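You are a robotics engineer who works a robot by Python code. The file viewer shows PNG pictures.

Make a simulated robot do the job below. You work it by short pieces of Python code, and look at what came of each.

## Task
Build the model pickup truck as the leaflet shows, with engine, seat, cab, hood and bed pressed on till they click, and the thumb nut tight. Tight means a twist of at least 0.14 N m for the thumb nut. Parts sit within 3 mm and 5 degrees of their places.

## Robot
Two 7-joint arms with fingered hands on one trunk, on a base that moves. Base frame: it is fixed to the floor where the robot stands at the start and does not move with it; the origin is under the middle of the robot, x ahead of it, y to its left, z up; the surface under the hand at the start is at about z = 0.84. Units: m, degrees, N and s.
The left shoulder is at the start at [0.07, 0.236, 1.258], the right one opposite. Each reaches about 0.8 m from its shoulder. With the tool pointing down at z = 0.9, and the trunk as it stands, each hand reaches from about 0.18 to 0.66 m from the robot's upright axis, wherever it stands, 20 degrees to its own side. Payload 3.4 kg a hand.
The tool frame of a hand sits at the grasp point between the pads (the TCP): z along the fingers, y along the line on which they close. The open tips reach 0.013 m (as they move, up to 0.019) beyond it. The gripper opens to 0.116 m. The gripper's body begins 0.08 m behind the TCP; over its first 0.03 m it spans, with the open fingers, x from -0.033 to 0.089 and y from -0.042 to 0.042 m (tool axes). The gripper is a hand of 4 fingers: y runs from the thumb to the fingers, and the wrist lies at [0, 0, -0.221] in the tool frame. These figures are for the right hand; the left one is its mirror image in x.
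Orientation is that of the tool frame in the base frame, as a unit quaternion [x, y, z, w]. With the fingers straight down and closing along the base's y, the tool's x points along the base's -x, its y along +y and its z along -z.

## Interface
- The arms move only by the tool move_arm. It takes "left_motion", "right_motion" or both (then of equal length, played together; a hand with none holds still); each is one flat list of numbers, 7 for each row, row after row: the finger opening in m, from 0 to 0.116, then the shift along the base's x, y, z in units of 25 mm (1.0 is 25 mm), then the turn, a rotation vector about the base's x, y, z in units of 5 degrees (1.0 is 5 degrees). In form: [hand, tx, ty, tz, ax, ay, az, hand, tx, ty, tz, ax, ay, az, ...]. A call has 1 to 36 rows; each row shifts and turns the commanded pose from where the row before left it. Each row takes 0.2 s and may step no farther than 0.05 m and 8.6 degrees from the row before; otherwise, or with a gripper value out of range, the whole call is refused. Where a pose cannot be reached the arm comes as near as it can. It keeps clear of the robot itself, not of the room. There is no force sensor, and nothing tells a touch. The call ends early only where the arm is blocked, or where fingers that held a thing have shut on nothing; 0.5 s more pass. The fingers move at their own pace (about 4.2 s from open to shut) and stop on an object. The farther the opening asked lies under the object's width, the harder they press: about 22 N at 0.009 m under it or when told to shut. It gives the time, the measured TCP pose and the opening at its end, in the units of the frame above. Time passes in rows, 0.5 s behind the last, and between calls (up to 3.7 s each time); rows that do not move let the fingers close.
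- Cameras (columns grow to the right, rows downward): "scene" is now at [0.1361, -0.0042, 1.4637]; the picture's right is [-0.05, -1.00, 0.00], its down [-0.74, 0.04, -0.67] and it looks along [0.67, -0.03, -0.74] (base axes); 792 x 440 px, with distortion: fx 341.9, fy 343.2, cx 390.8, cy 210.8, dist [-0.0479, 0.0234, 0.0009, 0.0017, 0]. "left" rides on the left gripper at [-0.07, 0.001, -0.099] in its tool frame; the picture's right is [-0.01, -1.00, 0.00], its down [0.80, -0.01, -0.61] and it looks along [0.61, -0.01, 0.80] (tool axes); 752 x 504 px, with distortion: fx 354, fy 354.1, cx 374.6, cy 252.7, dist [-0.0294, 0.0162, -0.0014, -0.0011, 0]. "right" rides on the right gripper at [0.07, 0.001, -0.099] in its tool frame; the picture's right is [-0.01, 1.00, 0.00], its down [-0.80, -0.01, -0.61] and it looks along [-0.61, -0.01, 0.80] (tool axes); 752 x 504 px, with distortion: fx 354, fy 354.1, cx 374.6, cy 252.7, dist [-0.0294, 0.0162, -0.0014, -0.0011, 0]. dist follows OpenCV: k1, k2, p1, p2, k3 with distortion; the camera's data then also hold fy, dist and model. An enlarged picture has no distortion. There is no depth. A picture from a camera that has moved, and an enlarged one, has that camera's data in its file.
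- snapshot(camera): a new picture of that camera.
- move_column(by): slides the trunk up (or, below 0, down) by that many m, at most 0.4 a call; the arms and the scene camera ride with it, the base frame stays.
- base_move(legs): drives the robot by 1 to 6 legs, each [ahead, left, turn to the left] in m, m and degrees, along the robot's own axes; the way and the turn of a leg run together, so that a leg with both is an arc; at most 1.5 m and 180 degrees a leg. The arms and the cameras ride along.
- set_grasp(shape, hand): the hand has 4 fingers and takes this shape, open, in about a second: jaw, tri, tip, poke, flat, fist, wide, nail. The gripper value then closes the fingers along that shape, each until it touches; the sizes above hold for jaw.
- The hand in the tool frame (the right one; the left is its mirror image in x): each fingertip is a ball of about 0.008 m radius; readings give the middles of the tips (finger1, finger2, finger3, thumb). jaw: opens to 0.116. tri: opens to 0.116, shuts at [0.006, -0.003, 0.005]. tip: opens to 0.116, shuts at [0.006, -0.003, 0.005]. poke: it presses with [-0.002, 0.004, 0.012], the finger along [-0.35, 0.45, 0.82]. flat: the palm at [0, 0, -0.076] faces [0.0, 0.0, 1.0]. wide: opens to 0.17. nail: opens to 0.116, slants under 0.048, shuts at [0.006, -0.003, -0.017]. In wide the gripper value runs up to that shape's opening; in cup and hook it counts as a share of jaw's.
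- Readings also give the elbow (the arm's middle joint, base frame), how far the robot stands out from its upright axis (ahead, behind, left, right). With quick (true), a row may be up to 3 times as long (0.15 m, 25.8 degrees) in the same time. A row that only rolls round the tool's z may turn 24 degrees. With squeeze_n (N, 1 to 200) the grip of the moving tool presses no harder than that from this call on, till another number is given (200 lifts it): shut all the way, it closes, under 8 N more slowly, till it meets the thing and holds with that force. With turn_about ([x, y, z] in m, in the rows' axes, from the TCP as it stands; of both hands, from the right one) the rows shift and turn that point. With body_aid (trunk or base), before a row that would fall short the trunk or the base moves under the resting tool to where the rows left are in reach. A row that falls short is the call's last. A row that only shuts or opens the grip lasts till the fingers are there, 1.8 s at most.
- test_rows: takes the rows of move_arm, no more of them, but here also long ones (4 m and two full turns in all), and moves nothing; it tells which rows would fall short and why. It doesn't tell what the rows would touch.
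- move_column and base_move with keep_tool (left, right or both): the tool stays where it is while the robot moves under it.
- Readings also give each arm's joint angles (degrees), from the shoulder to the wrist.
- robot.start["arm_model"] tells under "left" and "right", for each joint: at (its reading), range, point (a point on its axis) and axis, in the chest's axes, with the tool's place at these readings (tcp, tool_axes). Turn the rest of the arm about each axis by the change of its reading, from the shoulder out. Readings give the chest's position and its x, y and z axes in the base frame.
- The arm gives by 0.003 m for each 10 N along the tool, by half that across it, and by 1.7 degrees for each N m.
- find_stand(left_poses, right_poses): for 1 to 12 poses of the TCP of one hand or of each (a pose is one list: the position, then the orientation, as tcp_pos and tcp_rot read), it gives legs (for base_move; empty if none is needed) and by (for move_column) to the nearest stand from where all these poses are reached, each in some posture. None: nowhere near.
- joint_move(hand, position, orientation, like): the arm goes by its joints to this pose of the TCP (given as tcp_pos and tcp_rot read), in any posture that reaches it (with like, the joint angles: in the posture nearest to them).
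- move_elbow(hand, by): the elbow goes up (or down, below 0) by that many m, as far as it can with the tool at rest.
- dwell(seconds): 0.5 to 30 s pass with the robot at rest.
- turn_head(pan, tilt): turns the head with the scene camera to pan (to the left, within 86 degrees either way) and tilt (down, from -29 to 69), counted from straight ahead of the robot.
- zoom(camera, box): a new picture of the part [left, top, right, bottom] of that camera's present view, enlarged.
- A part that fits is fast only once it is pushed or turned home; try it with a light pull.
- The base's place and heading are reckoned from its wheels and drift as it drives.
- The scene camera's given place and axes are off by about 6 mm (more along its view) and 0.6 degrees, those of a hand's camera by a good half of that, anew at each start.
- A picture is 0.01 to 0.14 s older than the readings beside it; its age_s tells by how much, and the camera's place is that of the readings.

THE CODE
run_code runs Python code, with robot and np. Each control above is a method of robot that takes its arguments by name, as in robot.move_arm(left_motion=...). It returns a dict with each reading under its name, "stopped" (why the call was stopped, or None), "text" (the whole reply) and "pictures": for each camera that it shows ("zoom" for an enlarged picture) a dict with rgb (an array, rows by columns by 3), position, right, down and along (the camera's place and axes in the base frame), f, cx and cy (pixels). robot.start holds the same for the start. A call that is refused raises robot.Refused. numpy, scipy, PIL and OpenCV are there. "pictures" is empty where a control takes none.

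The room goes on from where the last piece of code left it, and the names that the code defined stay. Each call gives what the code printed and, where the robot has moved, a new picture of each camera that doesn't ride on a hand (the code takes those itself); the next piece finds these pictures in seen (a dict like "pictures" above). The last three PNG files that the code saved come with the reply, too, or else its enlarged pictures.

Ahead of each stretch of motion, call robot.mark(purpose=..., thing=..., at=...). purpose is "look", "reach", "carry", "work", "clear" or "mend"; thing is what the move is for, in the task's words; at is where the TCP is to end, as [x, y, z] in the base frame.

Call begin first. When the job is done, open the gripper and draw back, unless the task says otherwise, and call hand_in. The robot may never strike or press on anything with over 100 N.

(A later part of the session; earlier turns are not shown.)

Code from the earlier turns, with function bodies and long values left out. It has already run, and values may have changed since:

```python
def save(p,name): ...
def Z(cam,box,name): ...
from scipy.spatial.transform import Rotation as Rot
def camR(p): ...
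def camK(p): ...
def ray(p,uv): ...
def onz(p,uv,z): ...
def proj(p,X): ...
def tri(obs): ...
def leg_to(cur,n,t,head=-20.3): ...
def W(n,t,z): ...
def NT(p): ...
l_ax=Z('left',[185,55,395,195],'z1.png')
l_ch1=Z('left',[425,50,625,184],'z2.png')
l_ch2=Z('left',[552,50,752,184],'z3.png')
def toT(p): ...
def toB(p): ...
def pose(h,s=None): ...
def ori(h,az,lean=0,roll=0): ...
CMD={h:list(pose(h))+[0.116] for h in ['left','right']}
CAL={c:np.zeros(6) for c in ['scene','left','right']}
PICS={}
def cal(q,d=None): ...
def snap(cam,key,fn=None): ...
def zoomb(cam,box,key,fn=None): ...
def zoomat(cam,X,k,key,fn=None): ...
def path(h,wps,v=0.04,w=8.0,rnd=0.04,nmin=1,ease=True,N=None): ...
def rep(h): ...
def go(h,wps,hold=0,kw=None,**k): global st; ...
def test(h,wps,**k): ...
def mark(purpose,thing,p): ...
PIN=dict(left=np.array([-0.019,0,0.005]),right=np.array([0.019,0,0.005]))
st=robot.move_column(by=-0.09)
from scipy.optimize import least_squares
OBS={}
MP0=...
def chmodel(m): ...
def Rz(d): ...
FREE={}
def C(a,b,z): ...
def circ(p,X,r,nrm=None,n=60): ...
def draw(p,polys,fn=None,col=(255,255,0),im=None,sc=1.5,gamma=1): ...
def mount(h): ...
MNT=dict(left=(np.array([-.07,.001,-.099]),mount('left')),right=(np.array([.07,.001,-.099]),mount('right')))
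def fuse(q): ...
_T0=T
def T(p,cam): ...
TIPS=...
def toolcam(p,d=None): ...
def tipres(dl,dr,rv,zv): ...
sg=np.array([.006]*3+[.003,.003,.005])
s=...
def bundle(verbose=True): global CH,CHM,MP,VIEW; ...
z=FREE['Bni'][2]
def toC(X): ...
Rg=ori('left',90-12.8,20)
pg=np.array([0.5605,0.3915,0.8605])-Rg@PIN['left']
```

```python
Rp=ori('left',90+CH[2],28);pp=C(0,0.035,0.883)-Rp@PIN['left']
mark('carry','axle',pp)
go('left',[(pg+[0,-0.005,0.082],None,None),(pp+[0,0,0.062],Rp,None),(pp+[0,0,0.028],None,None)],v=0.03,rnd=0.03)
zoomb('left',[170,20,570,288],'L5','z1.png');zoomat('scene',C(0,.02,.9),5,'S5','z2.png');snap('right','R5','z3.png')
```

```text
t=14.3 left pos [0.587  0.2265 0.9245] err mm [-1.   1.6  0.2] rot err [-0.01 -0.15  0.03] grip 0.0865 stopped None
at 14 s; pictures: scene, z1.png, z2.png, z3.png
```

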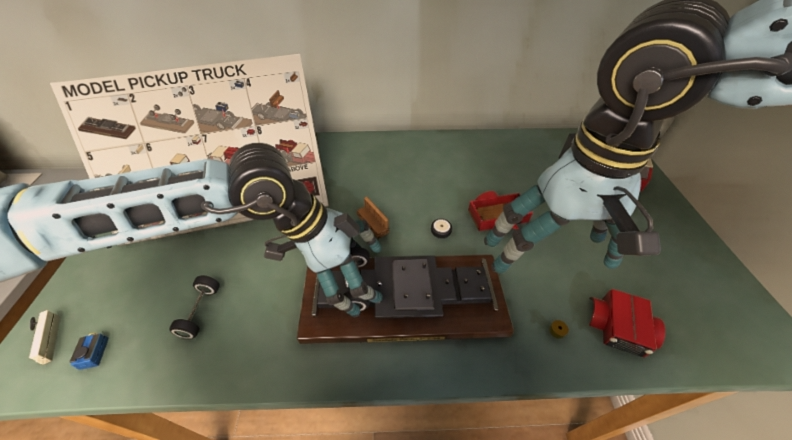

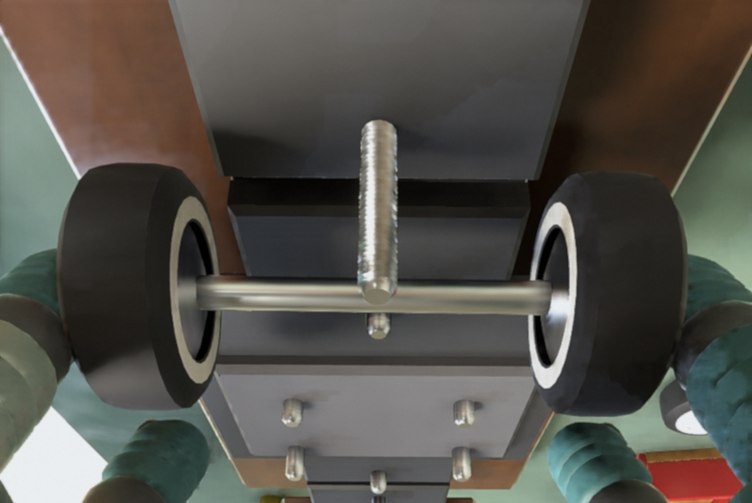

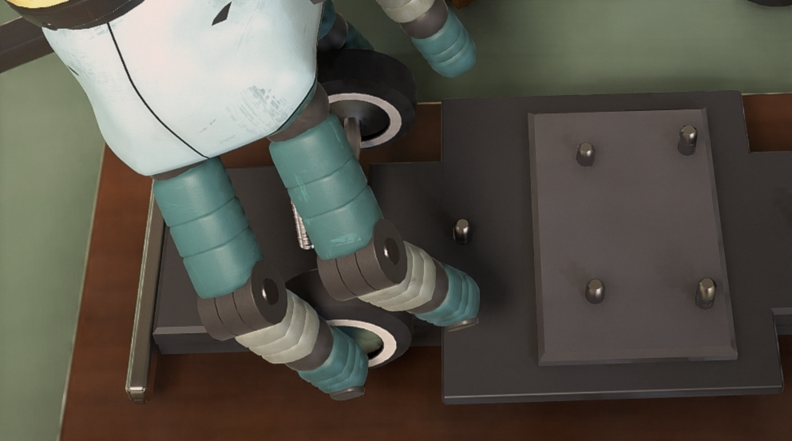

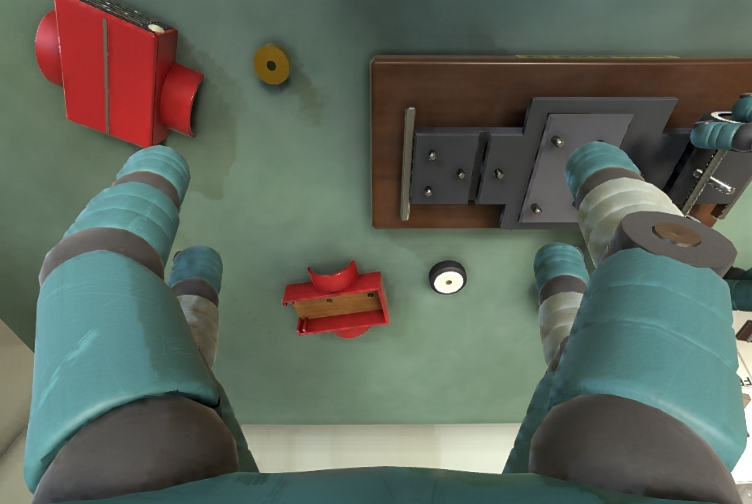

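```python
OBS['L5']=dict(screw=(377,296),bed=(379,335),seatN=(293,426),seatF=(464,426),dashN=(294,480),dashF=(462,480),engR=(378,493),flNL=(217,374))
OBS['S5']=dict(bed=(462,223),seatF=(586,147),seatN=(596,284),dashF=(690,130),dashN=(709,283),flFL=(536,114),flFR=(700,110),flNR=(729,349),flNL=(546,353),plFL=(444,99),plFR=(741,91),plNR=(782,386),plNL=(445,396))
bundle()
X,e=tri([(PICS['L5'],(551,298)),(PICS['S5'],(352,122))]);print(toC(X),e)
def atdist(p,uv,X,d,sign=1):
    o,v=ray(p,uv);b=v@(X-o);c=(X-o)@(X-o)-d*d;return o+v*(b+sign*np.sqrt(b*b-c))
print(toC(atdist(PICS['L5'],(199,292),X,.0624)), toC(onz(PICS['L5'],(199,292),X[2])))
print(toC(onz(PICS['L5'],(379,126),.887)))
```

```text
chassis [ 0.5878  0.2045 -0.1751] [0.0004 0.0005 0.099 ] tips [0.0074 0.0066]
{'b_screw': 49.8, 'z_screw': 921.2, 'z_peg': 895.4, 'b_seat': -41.0, 'a_seat': 25.0, 'z_seat': 899.6, 'b_dash': -75.3, 'a_dash': 28.0, 'z_dash': 903.6, 'b_engR': -110.2, 'b_engF': -140.2, 'b_hood': -164.1, 'a_hood': 15.0, 'a_pl': 54.4, 'b_plL': 6.3, 'b_plR': -96.6, 'z_pl': 886.7, 'a_fl': 43.5, 'b_flL': -24.9, 'b_flR': -81.5, 'z_fl': 892.2, 'a_rs': 28.5, 'b_rs': 95.1, 'z_rs': 887.0} sd z 0.001098256037308498
scene [ 0.41 -0.28 -0.27] [ 0.1  2.6 -4.7] sd [0.21 0.19 0.13] [2.  2.2 1.5]
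left [-0.23  0.03  0.1 ] [ 1.8  1.9 -2.8] sd [0.1  0.1  0.09] [0.3 0.8 1. ]
right [-0.14 -0.17  0.2 ] [-1.   2.3  6.7] sd [0.16 0.15 0.1 ] [0.5 0.8 1. ]
s_ch1 rms 0.61 max flNL 1.2 view [-0.2  0.6  0.9  0.1  0.2 -0. ]
l_ch1 rms 0.87 max rsNL 1.3 view [-1.4 -0.1  0.6 -0.1  2.2 -0. ]
l_ch2 rms 1.06 max flNR 4.2 view [-1.4 -0.1  0.6 -0.1  2.2 -0. ]
r_ch1 rms 0.9 max plNR 2.4 view [-0.3 -0.2  0.4 -0.   0.3  0.3]
r_ch2 rms 0.87 max plFR 1.7 view [-0.1 -0.1  0.5  0.1  0.3  0.1]
s_ch2 rms 0.73 max flNR 1.9 view [ 0.1 -0.1 -0.3  0.  -0.   0.1]
l_ch3 rms 0.7 max flNL 2.1 view [ 0.1  0.3 -0.3 -0.  -0.6  0. ]
l_ax3 rms 0.58 max Bfi 0.9 view [ 0.1  0.3 -0.3 -0.  -0.6  0. ]
s_ax rms 1.39 max Bfi 1.9 view [-0.2  0.6  0.9  0.1  0.2 -0. ]
l_ax rms 1.04 max Bni 1.5 view [-1.4 -0.1  0.6 -0.1  2.2 -0. ]
L5 rms 0.68 max seatN 1.3 view [ 0.6 -0.2  0.1  0.1 -0.1  0.4]
S5 rms 0.87 max flNR 2.5 view [ 0.1 -0.6 -0.7 -0.1 -0.1 -0.2]
[0.0305 0.0353 0.9104] [0.00032851017709767036, 0.0003285101770973315]
[-0.0319  0.0348  0.9093] [-0.0315  0.0361  0.9104]
[0.0001 0.0512 0.887 ]
at 14 s; pictures: none, as the robot has not moved
```

```python
def onplane(p,uv,X,nrm):
    o,v=ray(p,uv);return o+v*((X-o)@nrm)/(v@nrm)
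zb=[toC(onplane(PICS[k],uv,C(-.030,0,0),Rz(CH[2])[:,0])) for k,uv in [('s_ch2',(215,301)),('s_ch2',(599,288)),('r_ch2',(258,138)),('r_ch1',(247,128))]]
print(zb)
zs=np.mean([z[2] for z in zb])+.0025;print(zs)
pp=CMD['left'][0]+[0.0006,-0.0002,max(zs,0.880)-0.910]
go('left',[(pp,None,None)],v=0.008)
zoomb('left',[170,20,570,288],'L6','z1.png');zoomat('scene',C(0,.02,.9),5,'S6','z2.png')
```

```text
[array([-0.03  ,  0.0349,  0.8803]), array([-0.03  , -0.1254,  0.8814]), array([-0.03  , -0.1254,  0.8809]), array([-0.03  , -0.1251,  0.8811])]
0.883424682583442
t=15.9 left pos [0.5876 0.2251 0.898 ] err mm [-1.   0.5  0.2] rot err [-0.01 -0.15  0.03] grip 0.085 stopped None
at 16 s; pictures: scene, z1.png, z2.png
```

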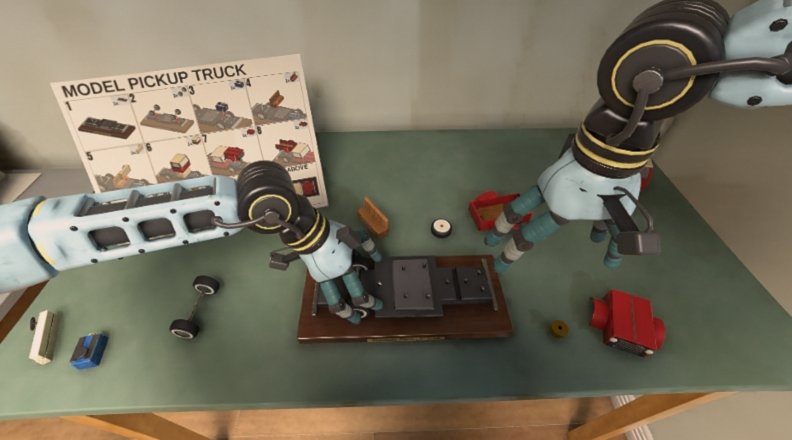

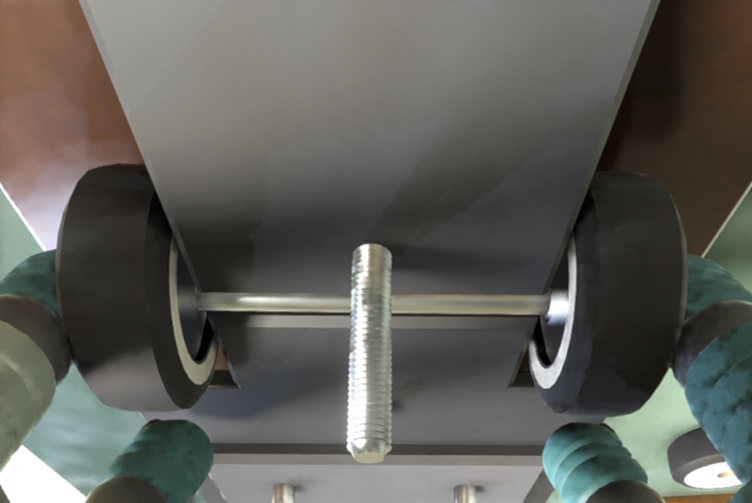

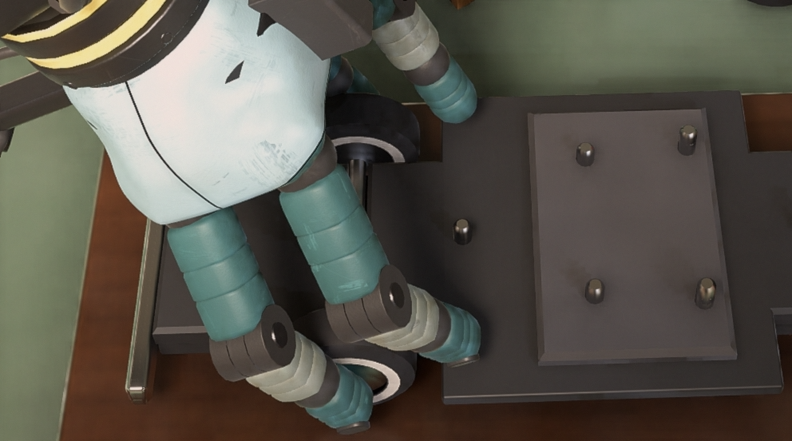

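```python
z=.8593
A=[onz(PICS['s_ax'],(155,355),z),onz(PICS['l_ax'],(177,356),z),onz(PICS['s_ax'],(265,109),z),onz(PICS['l_ax'],(145,59),z)]
print(A);cA=np.mean(A,0);d=(A[2]-A[0])+(A[3]-A[1]);yA=np.degrees(np.arctan2(d[1],d[0]));print(cA,yA)
mark('clear','axle',pp+[0,0,.06])
go('left',[(None,None,0.108)])
Rg=ori('left',90+yA,28);pg=cA+[0.0006,-0.0006,.001]-Rg@PIN['left']
mark('reach','second axle',pg)
go('left',[(pp+[0,0,.06],None,None),(pg+[0,-0.01,0.075],Rg,None),(pg+[0,0,0.025],None,None)],v=0.04,rnd=0.03)
p=zoomb('left',[170,20,570,288],'L7')
dv=Rz(yA)[:,0];draw(p,[[cA-dv*.0312],[cA+dv*.0312]],'z1.png',sc=1)
zoomat('scene',C(0,.02,.9),5,'S7','z2.png')
```

```text
[array([0.5275, 0.5141, 0.8593]), array([0.5436, 0.5116, 0.8593]), array([0.6046, 0.5044, 0.8593]), array([0.621 , 0.5019, 0.8593])]
[0.5741 0.508  0.8593] -7.17410705825
t=17.1 left pos [0.5876 0.2253 0.8983] err mm [-1.   0.6  0.5] rot err [-0.01 -0.15  0.03] grip 0.1077 stopped None
t=20.6 left pos [0.5727 0.4922 0.8992] err mm [-0.2 -0.9  0.6] rot err [-0.24  0.11 -0.05] grip 0.1079 stopped None
at 21 s; pictures: scene, z1.png, z2.png
```

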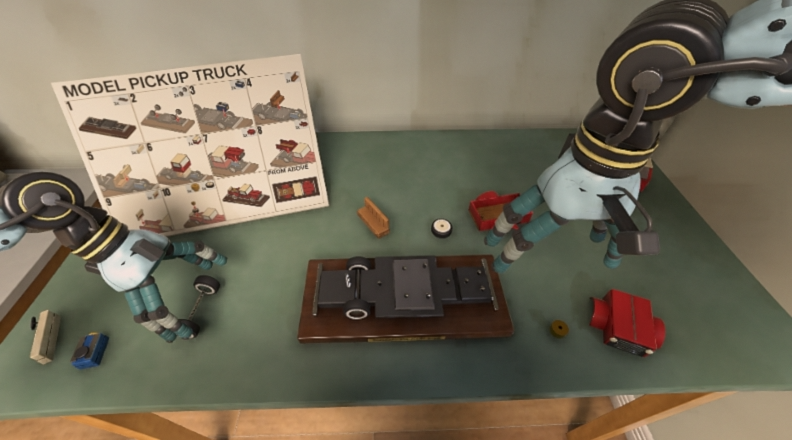

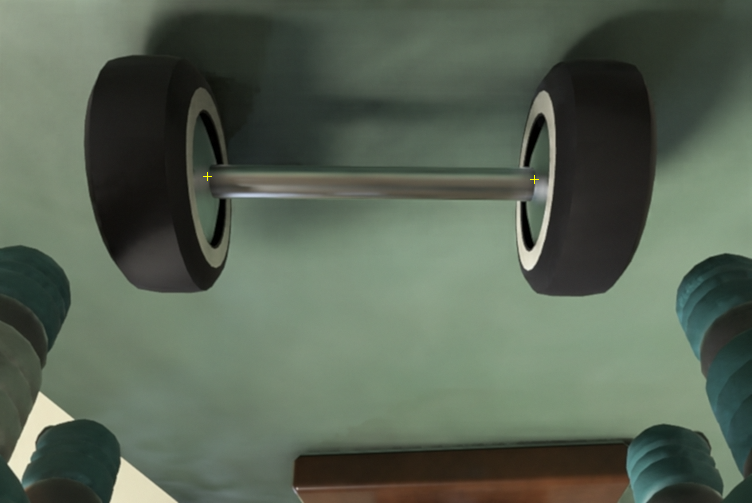

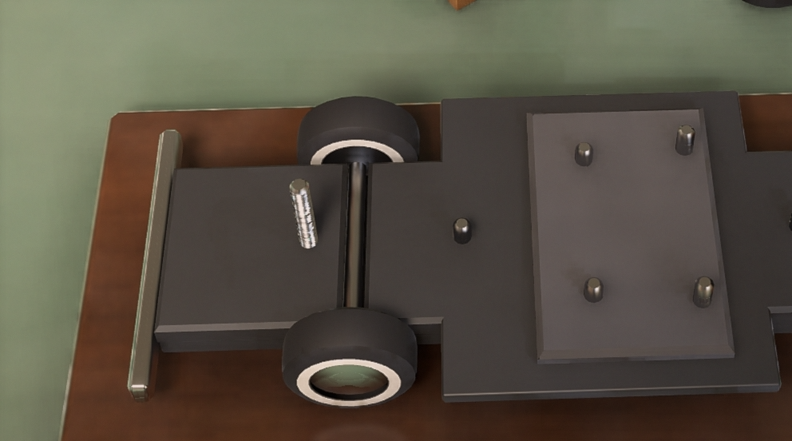

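```python
def go2(wl,wr,kl={},kr={},kw=None):
    global st
    a,ea=path('left',wl,**kl);b,eb=path('right',wr,**kr);n=max(len(a),len(b))
    a,ea=path('left',wl,N=n,**kl);b,eb=path('right',wr,N=n,**kr)
    st=robot.move_arm(left_motion=[float(x) for x in a.ravel()],right_motion=[float(x) for x in b.ravel()],**(kw or {}))
    CMD['left']=ea;CMD['right']=eb;rep('left');rep('right')
    if st['stopped'] or 'short' in st['text']: print(st['text'])
zoomb('scene',[15,300,147,373],'s_de2')
zoomb('scene',[85,135,217,208],'leaf56');zoomb('scene',[100,170,232,243],'leaf910')
zoomat('right',[0.75,-0.04,0.86],4,'r_bed2');zoomb('right',[10,0,310,201],'r_hood2')
pg=pg+[0.0003,-0.001,0]
go('left',[(pg,None,None)],v=0.015)
go('left',[(None,None,0.086)])
Rp=ori('left',90+CH[2],28);pp=C(0.0006,-0.1253,0.884)-Rp@PIN['left']
mark('carry','second axle',pp)
go2([(pg+[0,-0.005,0.09],None,None),(pp+[0,0,0.065],Rp,None),(pp+[0,0,0.026],None,None)],[([0.50,-0.075,1.03],None,None),([0.49,-0.085,0.985],ori('right',238,10),None)],kl=dict(v=0.045,rnd=0.03))
zoomb('left',[170,20,570,288],'L8','z1.png');zoomat('scene',C(0,-.125,.9),5,'S8','z2.png');zoomat('right',C(0,-.125,.9),3,'R8','z3.png')
```

```text
t=21.7 left pos [0.5737 0.4924 0.8755] err mm [0.5 0.4 1.9] rot err [-0.17  0.2  -0.07] grip 0.1079 stopped None
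t=22.9 left pos [0.5736 0.4924 0.8755] err mm [0.4 0.3 1.9] rot err [-0.24  0.11 -0.05] grip 0.0709 stopped None
t=27.1 left pos [0.5887 0.0652 0.9247] err mm [0.7 0.4 1.4] rot err [-0.38  0.15  0.11] grip 0.0863 stopped None
t=27.1 right pos [ 0.4902 -0.0867  0.9863] err mm [ 0.2 -1.7  1.3] rot err [ 0.02 -0.07  0.15] grip 0.116 stopped None
at 27 s; pictures: scene, z1.png, z2.png, z3.png
```

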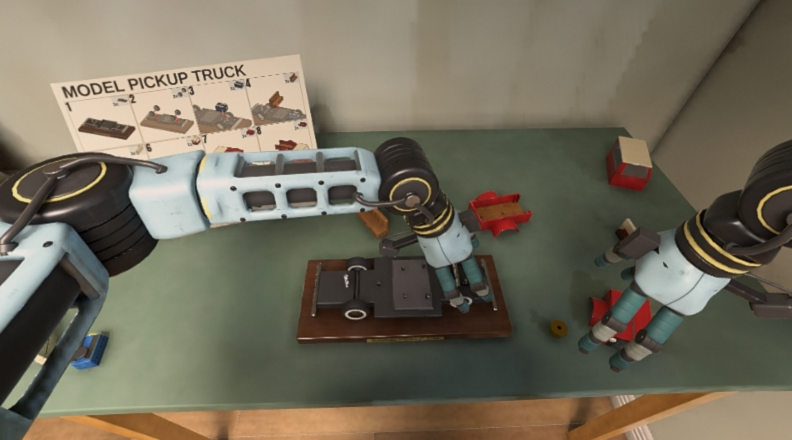

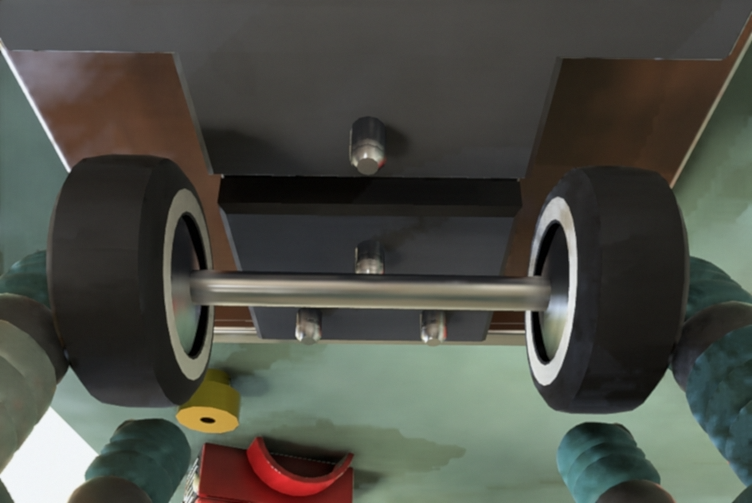

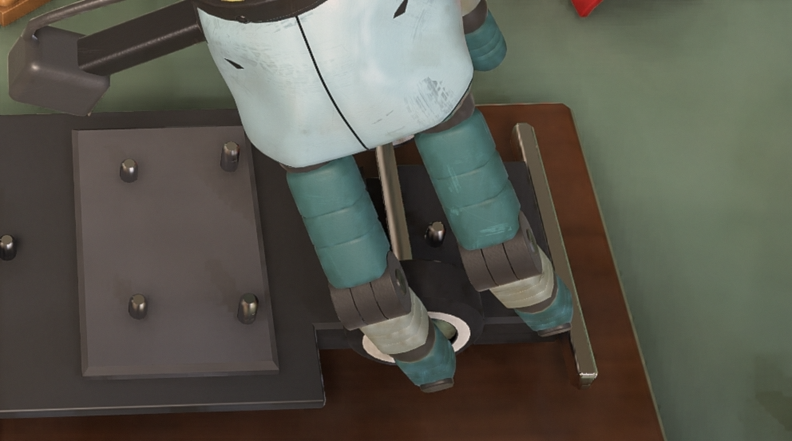

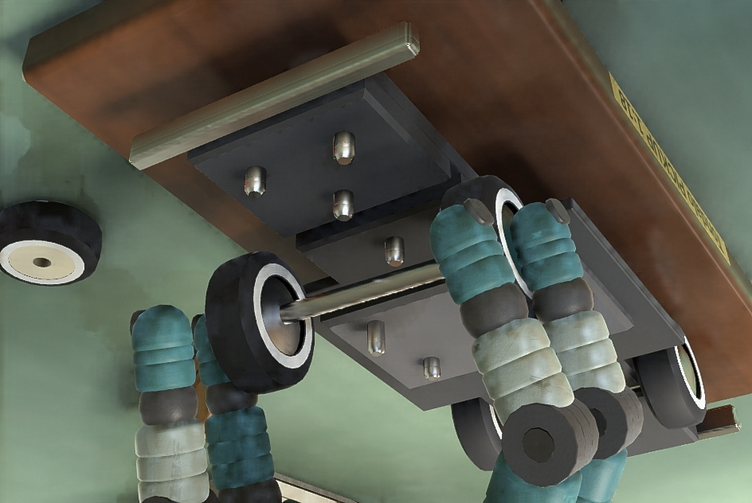

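```python
OBS['L8']=dict(engR=(367,167),hoodN=(308,340),hoodF=(433,341))
OBS['S8']=dict(seatF=(128,163),seatN=(137,299),dashF=(232,147),dashN=(250,298),engF=(438,227),flFL=(78,132),flNL=(88,368),flNR=(271,363),plNR=(324,400))
OBS['R8']=dict(hoodN=(345,163),hoodF=(254,193),engF=(343,218),engR=(395,264),dashF=(377,354),seatF=(433,377),flFR=(330,329))
bundle()
X,e=tri([(PICS['L8'],(550,294)),(PICS['R8'],(283,314))]);print(toC(X),e)
Y=atdist(PICS['L8'],(192,288),X,.0624);print(toC(Y), toC(onz(PICS['L8'],(192,288),X[2])))
print(toC(onz(PICS['S8'],(385,150),X[2])),toC(onz(PICS['S8'],(400,255),X[2])))
zoomb('scene',[565,125,697,198],'s_cab','z1.png');zoomb('scene',[450,175,582,248],'s_bed','z2.png');save(PICS['s_de2'],'z3.png')
```

```text
chassis [ 0.5881  0.2047 -0.1071] [0.0004 0.0005 0.0834] tips [0.0074 0.0064]
{'b_screw': 49.8, 'z_screw': 921.7, 'z_peg': 896.1, 'b_seat': -41.0, 'a_seat': 25.0, 'z_seat': 900.2, 'b_dash': -75.3, 'a_dash': 28.0, 'z_dash': 904.2, 'b_engR': -110.2, 'b_engF': -140.1, 'b_hood': -163.9, 'a_hood': 15.0, 'a_pl': 54.3, 'b_plL': 6.3, 'b_plR': -96.6, 'z_pl': 887.3, 'a_fl': 43.5, 'b_flL': -24.9, 'b_flR': -81.4, 'z_fl': 892.8, 'a_rs': 28.5, 'b_rs': 95.0, 'z_rs': 887.5} sd z 0.0009909449099394854
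scene [ 0.48 -0.35 -0.31] [ 0.5  2.6 -4.5] sd [0.2  0.18 0.12] [1.9 2.1 1.4]
left [-0.26  0.07  0.07] [ 1.7  2.  -3.1] sd [0.1  0.09 0.08] [0.3 0.8 0.9]
right [-0.21 -0.06  0.19] [-1.2  2.3  6.5] sd [0.12 0.13 0.09] [0.4 0.8 0.9]
s_ch1 rms 0.59 max flNL 1.1 view [-0.4  0.6  0.9  0.1  0.3 -0. ]
l_ch1 rms 0.89 max rsNL 1.3 view [-1.3 -0.2  0.4 -0.2  2.  -0.1]
l_ch2 rms 1.13 max flNR 4.6 view [-1.3 -0.2  0.4 -0.2  2.  -0.1]
r_ch1 rms 0.95 max plNR 2.5 view [-0.5 -0.4  0.4  0.   0.4  0.5]
r_ch2 rms 0.94 max hoodF 1.9 view [-0.4 -0.1  0.6  0.2  0.6  0.3]
s_ch2 rms 0.71 max flNR 1.9 view [ 0.1 -0.1 -0.3 -0.  -0.   0.1]
l_ch3 rms 0.7 max flNL 2.1 view [ 0.2  0.4 -0.4  0.1 -0.5  0.1]
l_ax3 rms 0.56 max Bfi 0.8 view [ 0.2  0.4 -0.4  0.1 -0.5  0.1]
s_ax rms 1.28 max Bfi 1.7 view [-0.4  0.6  0.9  0.1  0.3 -0. ]
l_ax rms 1.02 max Bni 1.4 view [-1.3 -0.2  0.4 -0.2  2.  -0.1]
L5 rms 0.68 max seatN 1.3 view [0.6 0.  0.1 0.4 0.1 0.5]
S5 rms 0.83 max flNR 2.5 view [ 0.1 -0.6 -0.7 -0.1 -0.1 -0.2]
L8 rms 0.5 max hoodF 0.7 view [-0.3 -0.4 -0.  -0.4  0.2 -0.3]
S8 rms 0.69 max flNR 1.4 view [ 0.4  0.   0.   0.  -0.1  0.1]
R8 rms 1.12 max hoodN 2.4 view [ 0.6  0.7 -0.2  0.3 -0.7 -0.1]
[ 0.0322 -0.1244  0.9107] [0.00024344114045995373, 0.00024344114046030222]
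[-0.0301 -0.1223  0.912 ] [-0.0308 -0.124   0.9107]
[ 0.0205 -0.1243  0.9107] [-0.0182 -0.1227  0.9107]
at 27 s; pictures: z1.png, z2.png, z3.png
```

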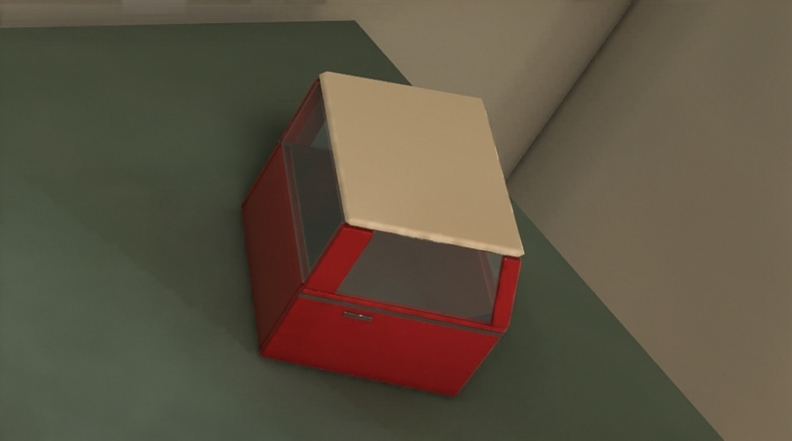

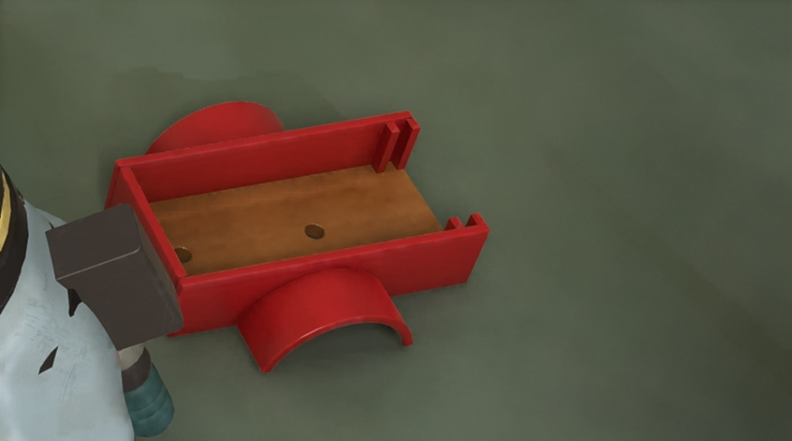

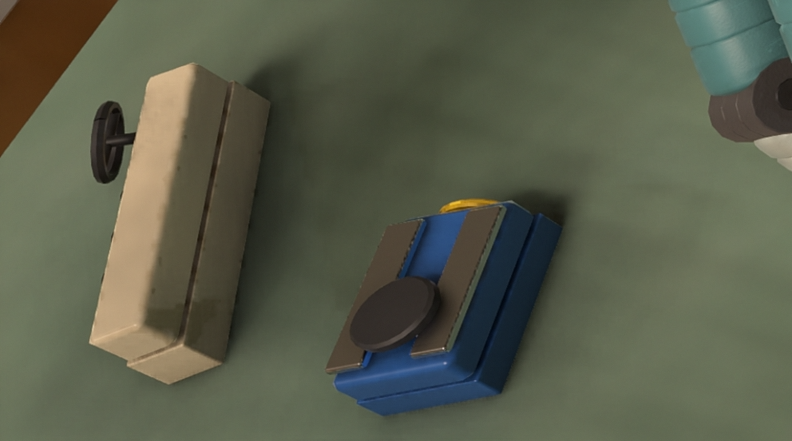

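```python
def shift(h,d=(0,0,0),rot=(0,0,0),about=None):
    P,R,_=CMD[h];Q=Rot.from_rotvec(rot,degrees=True).as_matrix();c=P if about is None else np.array(about)
    return Q@(P-c)+c+np.array(d),Q@R
P,R=shift('left',[-.0009,-.0014,0],[0,0,1.0],C(0,-.125,.91))
pp=P+[0,0,-.027]
go('left',[(P+[0,0,-.005],R,None),(pp,None,None)],v=0.008)
zoomat('right',C(0,-.125,.9),3,'R9','z1.png')
for k,a,b in [('LFL',(388,225),(361,290)),('LFR',(421,219),(389,287)),('RFL',(472,210),(430,279)),('RFR',(500,206),(459,277)),('baseFR',(561,223),(503,228)),('dash baseNR',(222,364),(300,339))]:
    print(k,*tri([(PICS['s_de2'],a),(PICS['l_de'],b)]))
for uv in [(383,415),(501,392),(561,223),(170,384),(222,364),(269,103)]: print(onz(PICS['s_de2'],uv,.8405))
```

```text
t=28.7 left pos [0.5864 0.0641 0.8953] err mm [-0.9  0.8 -1. ] rot err [-0.26  0.16  0.12] grip 0.0863 stopped None
LFL [0.5245 0.6697 0.8627] [0.0006206247652502759, 0.0006206247652502328]
LFR [0.5256 0.6617 0.8632] [0.0005284678622530715, 0.0005284678622532678]
RFL [0.5278 0.6505 0.8627] [0.00029519433043275183, 0.0002951943304324757]
RFR [0.5285 0.6432 0.863 ] [0.0005877393199803848, 0.0005877393199805009]
baseFR [0.5325 0.6427 0.8416] [0.0006603814846303001, 0.0006603814846302854]
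dash baseNR [0.499  0.7131 0.8395] [0.00028724907806397835, 0.00028724907806397965]
[0.4844 0.6634 0.8405]
[0.4891 0.6364 0.8405]
[0.5331 0.6445 0.8405]
[0.4941 0.7227 0.8405]
[0.4987 0.7125 0.8405]
[0.571  0.7456 0.8405]
at 29 s; pictures: scene, z1.png
```

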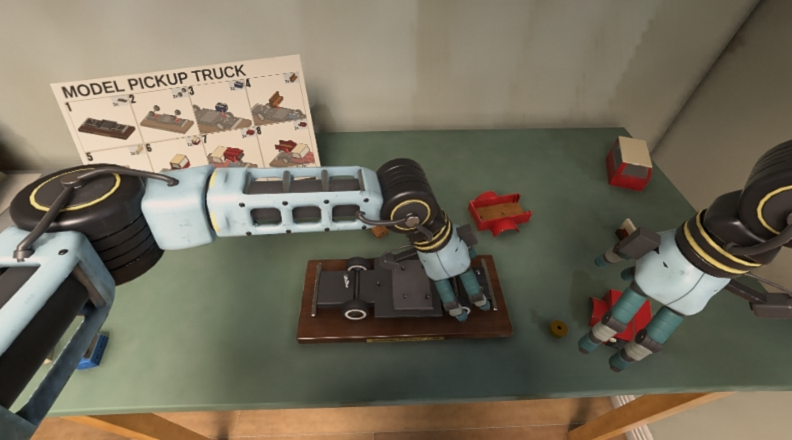

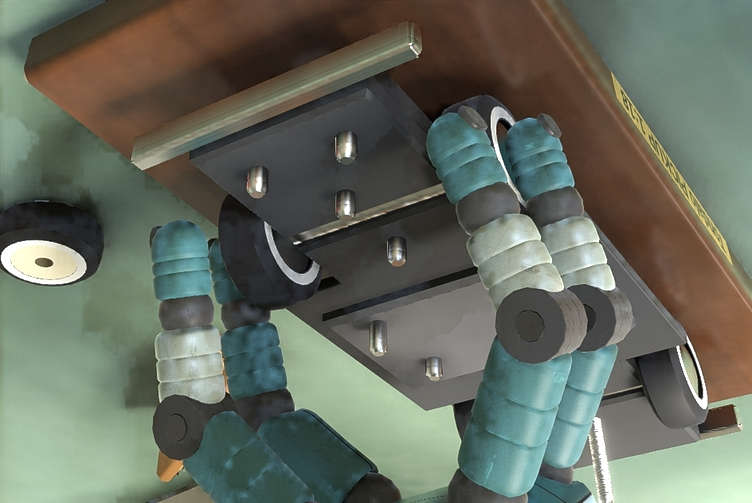

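```python
mark('clear','second axle',pp+[0,0,.05])
go('left',[(None,None,0.106)])
MID=np.array([0,0,.005])
cE=np.array([.5087,.654,.8405]);yE=10.3
Rg=ori('left',180+yE,0);pg=cE+[0,0,.015]-Rg@MID
w=[(pp+[0,0,.07],None,None),(pg+[0,-.03,.095],Rg,0.05),(pg+[0,0,.035],None,0.042)]
test('left',w+[(pg,None,None)],v=.045)
```

```text
t=30.1 left pos [0.5862 0.064  0.8954] err mm [-1.1  0.7 -0.9] rot err [-0.29  0.32  0.09] grip 0.105 stopped None
19 every row is in reach
left fingertips at the last pose, as now bent (base frame): [[0.674, 0.381, 0.856], [0.712, 0.375, 0.856], [0.733, 0.494, 0.856], [0.695, 0.501, 0.857]]
at 30 s; pictures: scene
```

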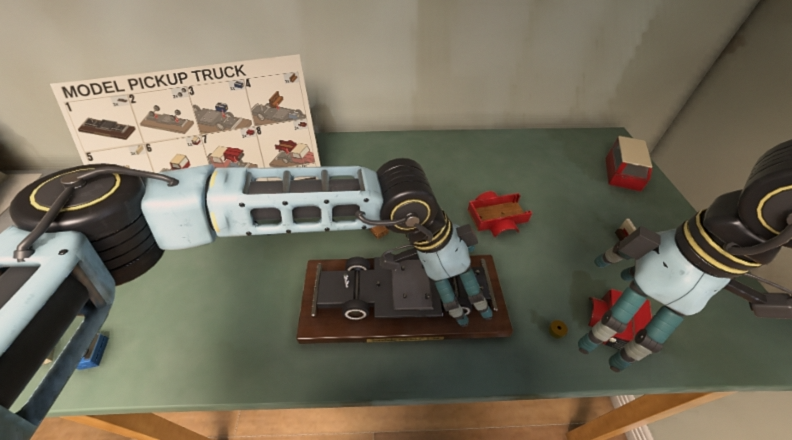

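```python
mark('reach','engine',pg)
go('left',w,v=.045,rnd=.03)
print(st['left_joint angles'],st['left_fingertips'])
snap('left','L10','z1.png');zoomat('left',cE+[0,0,.012],2.6,'L10z','z2.png');zoomat('scene',cE+[0,0,.03],5,'S10','z3.png')
```

```text
t=34.3 left pos [0.5072 0.6567 0.8967] err mm [-1.5  2.7  1.2] rot err [-0.05 -0.25  0.02] grip 0.0427 stopped None
[96.3, 102.8, -104.6, 117.7, -95.2, 82.9, 115.4] [[-0.0193, 0.0292, 0.0036], [0.0191, 0.029, 0.005], [0.0186, -0.0289, 0.0045], [-0.0194, -0.0296, 0.0051]]
at 34 s; pictures: scene, z1.png, z2.png, z3.png
```

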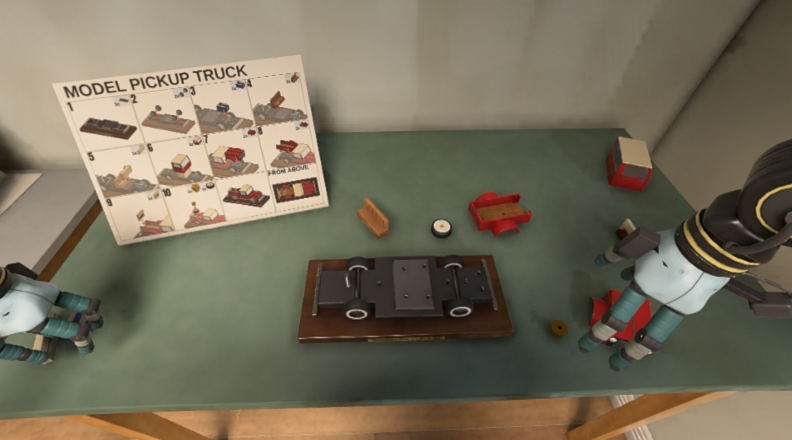

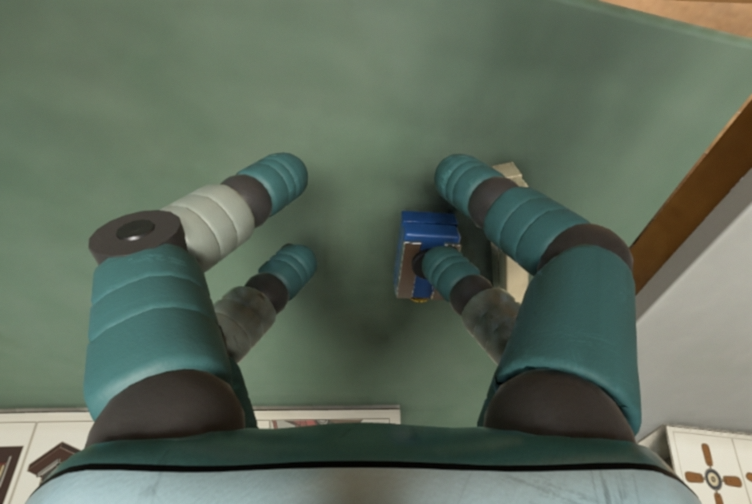

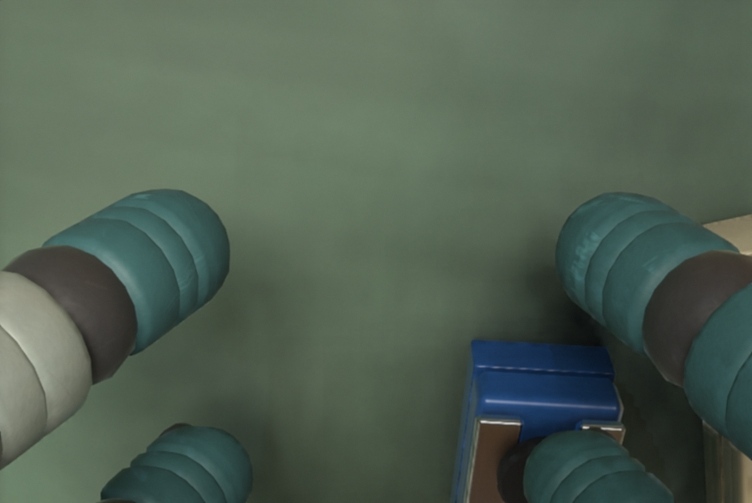

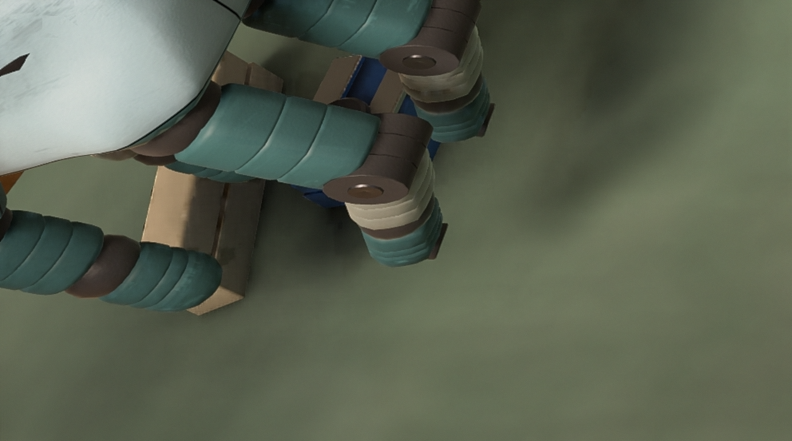

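```python
p=PICS['L10z'];print(p['position'],p['rawp'],p['along'],p['f'],p['cx'],p['cy'])
for uv in [(472,341),(607,347)]: print(onz(p,uv,.8405))
p=PICS['L10']
for uv in [(402,211),(454,213)]: print(onz(p,uv,.8405))
p=PICS['S10'];print(p['position'],p['along'],p['f'],p['cx'],p['cy'])
for uv in [(198,316),(243,297)]: print(onz(p,uv,.8405))
P,R=pose('left');tips=[P+R@np.array(t) for t in st['left_fingertips']]
draw(p,[circ(p,X,.008) for X in tips],'z1.png')
for k in ['s_de2','s_de','l_de']:
    p=PICS[k];print(k,p['position'],p['along'],p['f'],p['cx'],p['cy'])
print(onz(PICS['s_de'],(232,361),.8405),onz(PICS['s_de'],(275,341),.8405))
f=snap('scene','S10f');print(onz(f,(43,364),.8405),onz(f,(98,365),.8405))
print(st['text'])
```

```text
[0.4384 0.645  0.9988] [0.44   0.6435 0.9948] [ 0.6026  0.1154 -0.7896] 912.0 401.5 448.0
[0.5297 0.677  0.8405]
[0.5259 0.7041 0.8405]
[0.5296 0.677  0.8405]
[0.5256 0.7039 0.8405]
[0.3023 0.1957 1.376 ] [ 0.675  -0.0234 -0.7375] 1657.9 1926.5 -443.3
[0.4938 0.7231 0.8405]
[0.4991 0.7129 0.8405]
s_de2 [0.3034 0.1961 1.3745] [ 0.6744 -0.0236 -0.738 ] 1981.3 2239.3 -522.6
s_de [0.3057 0.1958 1.465 ] [ 0.6728 -0.0241 -0.7394] 1968.9 2050.5 -646.8
l_de [0.6858 0.3696 1.2082] [-0.6115 -0.011  -0.7911] 1461.5 1559.7 636.2
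[0.4947 0.7218 0.8405] [0.4998 0.7123 0.8405]
[0.4944 0.7253 0.8405] [0.4895 0.64   0.8405]
time_s: 34.3
left_tcp_pos: [0.7035, 0.44, 0.8967]
left_tcp_rot: [0.996, -0.087, 0.002, 0.001]
left_gripper_width: 0.0427
left_shape: tip
left_fingertips: [[-0.0193, 0.0292, 0.0036], [0.0191, 0.029, 0.005], [0.0186, -0.0289, 0.0045], [-0.0194, -0.0296, 0.0051]]
left_joint angles: [96.3, 102.8, -104.6, 117.7, -95.2, 82.9, 115.4]
left_elbow: [0.4389, 0.5907, 1.1578]
right_tcp_pos: [0.4287, -0.2506, 0.9862]
right_tcp_rot: [-0.323, 0.942, 0.028, 0.083]
right_gripper_width: 0.116
right_shape: jaw
right_fingertips: [[0.0186, 0.0659, 0.0061], [-0.019, 0.066, 0.0047], [-0.0191, -0.0664, 0.0052], [0.0189, -0.0659, 0.0053]]
right_joint angles: [30.2, 110.5, -26.5, 142.8, -72.2, 69.5, 72.9]
right_elbow: [0.1096, -0.3599, 1.2517]
left joints allow a turn about the tool's z of: [280.0, -50.0]
trunk travel left (down, up): [-0.675, 0.265]
robot x, y, heading: [0.231, 0.1259, -19.8]
stands out: [0.394, 0.263, 0.568, 0.571]
chest position: [0.2334, 0.1259, 1.1679]
chest axes: [[0.9401, -0.3409, -0.0011], [0.3409, 0.9401, -0.0003], [0.0011, -0.0001, 1.0]]
head pan, tilt: [-2.9, 47.9]
at 34 s; pictures: z1.png
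```

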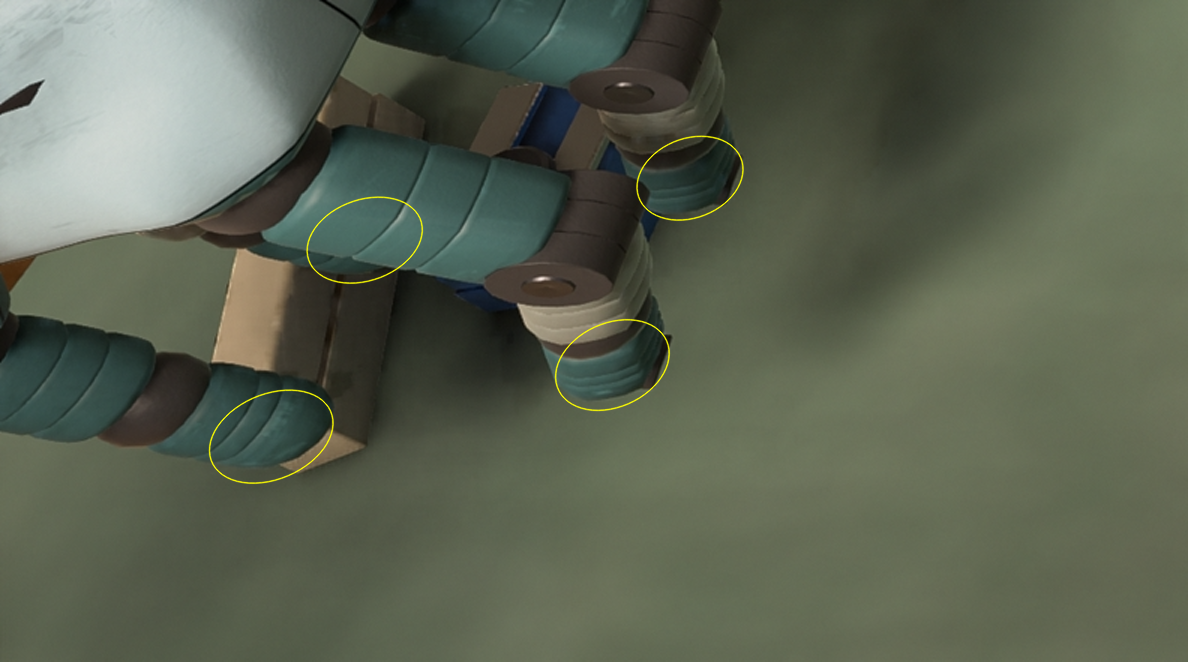

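```python
q=toolcam(PICS['L10'])
print('knuckle',onplane(q,(136,232),np.array([-.030,0,0]),np.array([1.,0,0])),'joint',onplane(q,(245,200),np.array([-.019,0,0]),np.array([1.,0,0])),onplane(q,(495,203),np.array([-.019,0,0]),np.array([1.,0,0])),onplane(q,(585,262),np.array([-.019,0,0]),np.array([1.,0,0])))
X,e=tri([(PICS['L10'],(136,232)),(PICS['S10'],(365,191))]);print(R.T@(X-P),e)
zoomb('left',[370,145,570,310],'L10b','z1.png')
p=PICS['s_de2']
for uv in [(89,343),(133,327),(193,63),(150,78)]:
    print([onz(p,uv,z) for z in(.866,.87)])
```

```text
knuckle [-0.03    0.0466 -0.0444] joint [-0.019   0.0365 -0.0116] [-0.019  -0.0367 -0.0121] [-0.019  -0.0505 -0.0394]
[-0.0268  0.0491 -0.0414] [0.00039657037723403893, 0.0003965703772337832]
[array([0.4956, 0.7242, 0.866 ]), array([0.4941, 0.72  , 0.87  ])]
[array([0.4992, 0.7159, 0.866 ]), array([0.4977, 0.7118, 0.87  ])]
[array([0.5707, 0.7474, 0.866 ]), array([0.5686, 0.7431, 0.87  ])]
[array([0.5667, 0.7563, 0.866 ]), array([0.5646, 0.7519, 0.87  ])]
at 34 s; pictures: z1.png
```

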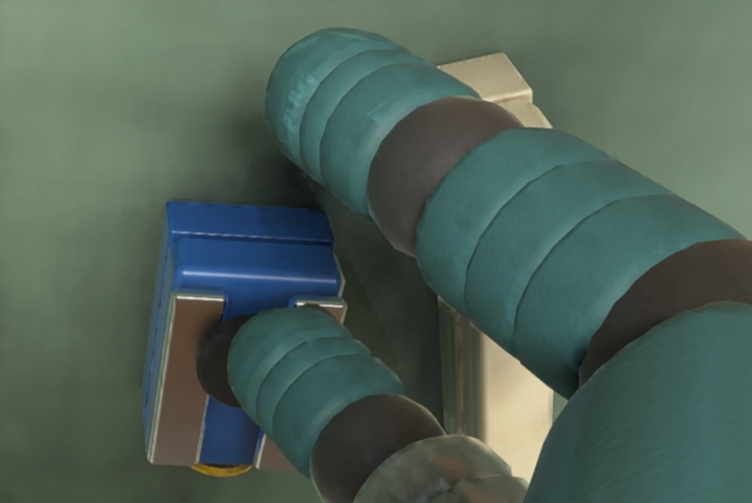

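```python
p=PICS['L10b']
a,b=onz(p,(168,201),.8405),onz(p,(326,210),.8405);c,d=onz(p,(173,293),.863),onz(p,(150,463),.863);e=onz(p,(346,303),.863)
print(a,b,c,d,e)
yE=np.mean([np.degrees(np.arctan2(*(d-c)[[1,0]]))]*2+[np.degrees(np.arctan2(*(b-a)[[1,0]]))-90]);cE=(a+b)/2+Rz(yE)@[.0223,0,0];print(yE,cE)
off=PICS['L10']['tp']-CMD['left'][0];print(off)
Rg=ori('left',180+yE,9);pg=cE+Rz(yE)@[.001,-.0007,.016]-Rg@PIN['left']-off*.6
mark('reach','engine',pg)
go('left',[(pg+[0,0,.026],Rg,0.035)],v=.02)
snap('left','L11','z1.png');zoomat('left',cE+[0,.01,.012],2.6,'L11z','z2.png');zoomat('scene',cE+[0,0,.03],5,'S11','z3.png')
```

```text
[0.5294 0.6771 0.8405] [0.526  0.7043 0.8405] [0.5326 0.6772 0.863 ] [0.5698 0.6821 0.863 ] [0.5294 0.7045 0.863 ]
7.369890633006587 [0.5499 0.6935 0.8405]
[-0.0007  0.0027  0.0008]
t=36.7 left pos [0.5707 0.6956 0.893 ] err mm [1.5 2.  3.1] rot err [0.19 0.05 0.16] grip 0.0356 stopped None
at 37 s; pictures: scene, z1.png, z2.png, z3.png
```

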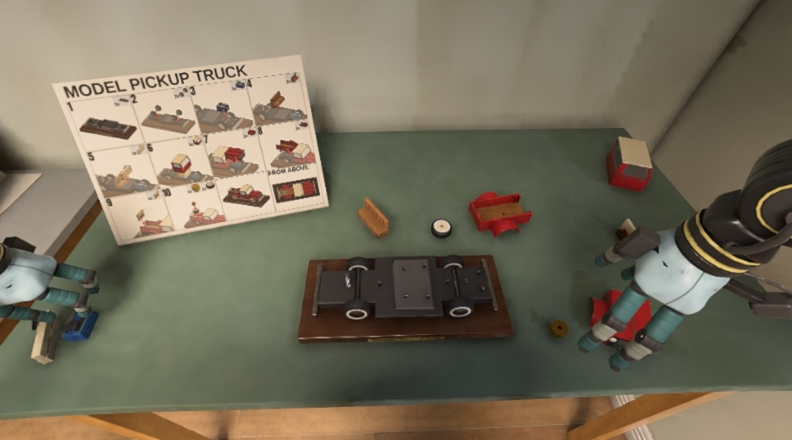

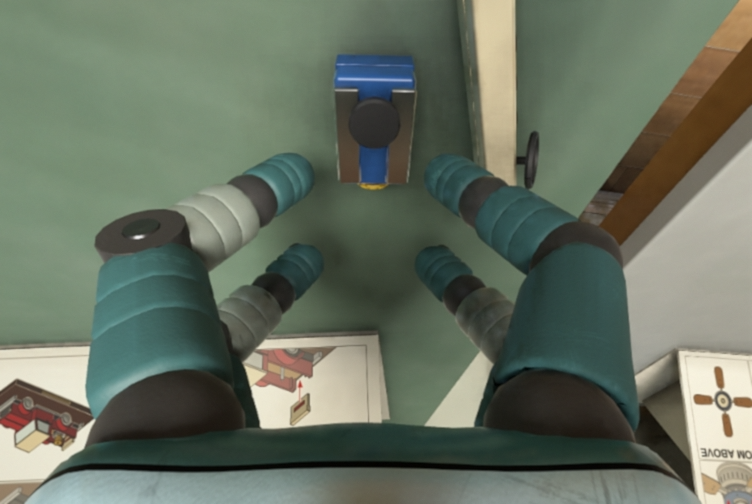

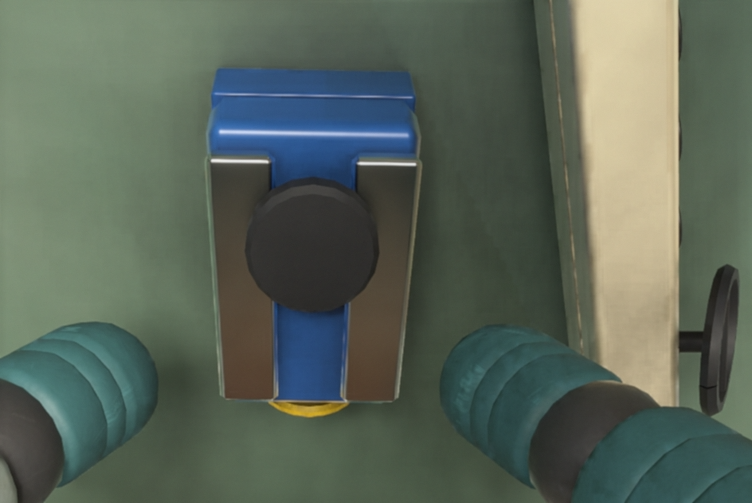

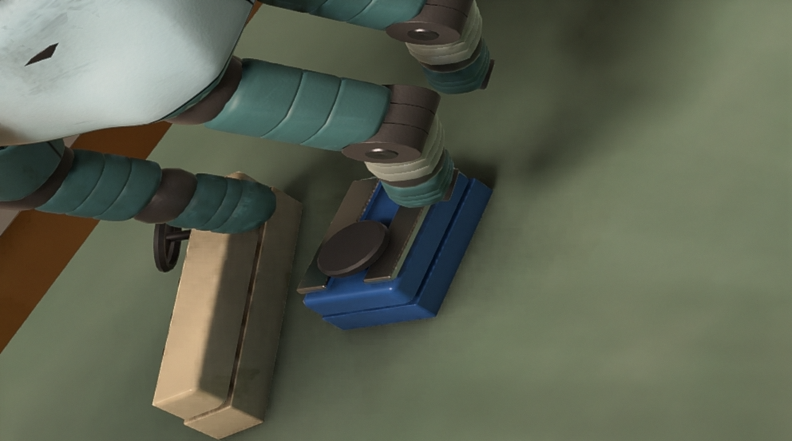

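```python
def fitpart(model,par,obs,p0,R0,dof=(0,1,5),free=(),prior=None,show=True,viewfix=()):
    dof=list(dof);free=list(free);nv=len(viewfix)
    def un(x):
        d=np.zeros(6);d[dof]=x[:len(dof)];m=dict(par);m.update(zip(free,x[len(dof):len(dof)+len(free)]))
        return p0+d[:3],Rot.from_rotvec(d[3:]).as_matrix()@R0,m,d
    def res(x,out=False):
        p,R,m,d=un(x);M=model(m);r=[];o={};vf=x[len(dof)+len(free):].reshape(-1,3)
        for k,ob in obs.items():
            e=proj(PICS[k],np.array([M[n] for n in ob])@R.T+p+(vf[list(viewfix).index(k)] if k in viewfix else 0))-np.array(list(ob.values()));r.append(e.ravel()/1.2);o[k]=e
        if prior is not None: r.append(d/np.array(prior))
        r.append(vf.ravel()/.0008)
        return o if out else np.concatenate(r)
    s=least_squares(res,np.r_[np.zeros(len(dof)),[par[k] for k in free],np.zeros(3*nv)],x_scale=.001,loss='soft_l1',f_scale=2)
    p,R,m,d=un(s.x)
    if show:
        sd=np.sqrt(np.diag(np.linalg.pinv(s.jac.T@s.jac)))
        print('pos',p,'ypr',Rot.from_matrix(R).as_euler('ZYX',degrees=True).round(2),{k:round(float(m[k])*1e3,1) for k in free},'sd',(sd*1e3).round(1))
        for k,e in res(s.x,True).items(): print('  ',k,'rms',np.sqrt((e**2).mean()).round(2),'max',list(obs[k])[np.abs(e).max(1).argmax()],np.abs(e).max().round(1))
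    return p,R,m
# part frames: x to the truck's front, y to its left, z up from the part's base
def box(d,pre,x0,x1,w,z):
    for a,x in [('r',x0),('f',x1)]:
        for b,y in [('l',w),('r',-w)]: d[pre+a+b]=np.array([x,y,z])
def engine(m):
    d={};box(d,'b',-m['L'],m['L'],m['W'],0);box(d,'o',-m['cl'],m['cl'],m['co'],m['cz']);box(d,'i',-m['cl'],m['cl'],m['ci'],m['cz']);return d
ENG=dict(L=.0223,W=.0138,cl=.019,co=.013,ci=.0055,cz=.0225)
ob={'L11z':dict(brr=(217,69),brl=(409,72),orr=(211,162),orl=(416,165),ofr=(223,398),ofl=(395,401),irr=(270,162),irl=(359,164),ifr=(274,399),ifl=(346,400)),
'L10b':dict(brr=(168,201),brl=(326,210),orr=(176,295),ofr=(153,463),irr=(223,297),ifr=(196,465)),
'S11':dict(brl=(342,330),brr=(435,317),bfr=(492,189),orl=(299,290),irl=(325,286),irr=(365,279),orr=(390,276),ofl=(354,181))}
cE,RE,ENG=fitpart(engine,ENG,ob,cE,Rz(yE),free=ENG.keys(),viewfix=('L10b','S11'))
p=PICS['L11'];pin=p['tp']+p['tR']@PIN['left'];print(RE.T@(pin-cE),Rot.from_matrix(p['tR']@ori('left',180+Rot.from_matrix(RE).as_euler('ZYX',degrees=True)[0],9).T).as_rotvec(degrees=True))
```

```text
pos [0.552  0.6941 0.8405] ypr [7.24 0.   0.  ] {'L': 22.2, 'W': 13.7, 'cl': 18.4, 'co': 13.4, 'ci': 5.8, 'cz': 22.5} sd [0.1 0.1 2.3 0.2 0.1 0.1 0.1 0.1 0.3 0.4 0.2 0.5 0.3 0.6 0.6]
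   L11z rms 0.81 max ofr 2.7
   L10b rms 0.88 max irr 1.7
   S11 rms 0.57 max irr 1.2
[ 0.0006 -0.0013  0.0439] [0.2045 0.0525 0.2666]
at 37 s; pictures: none, as the robot has not moved
```

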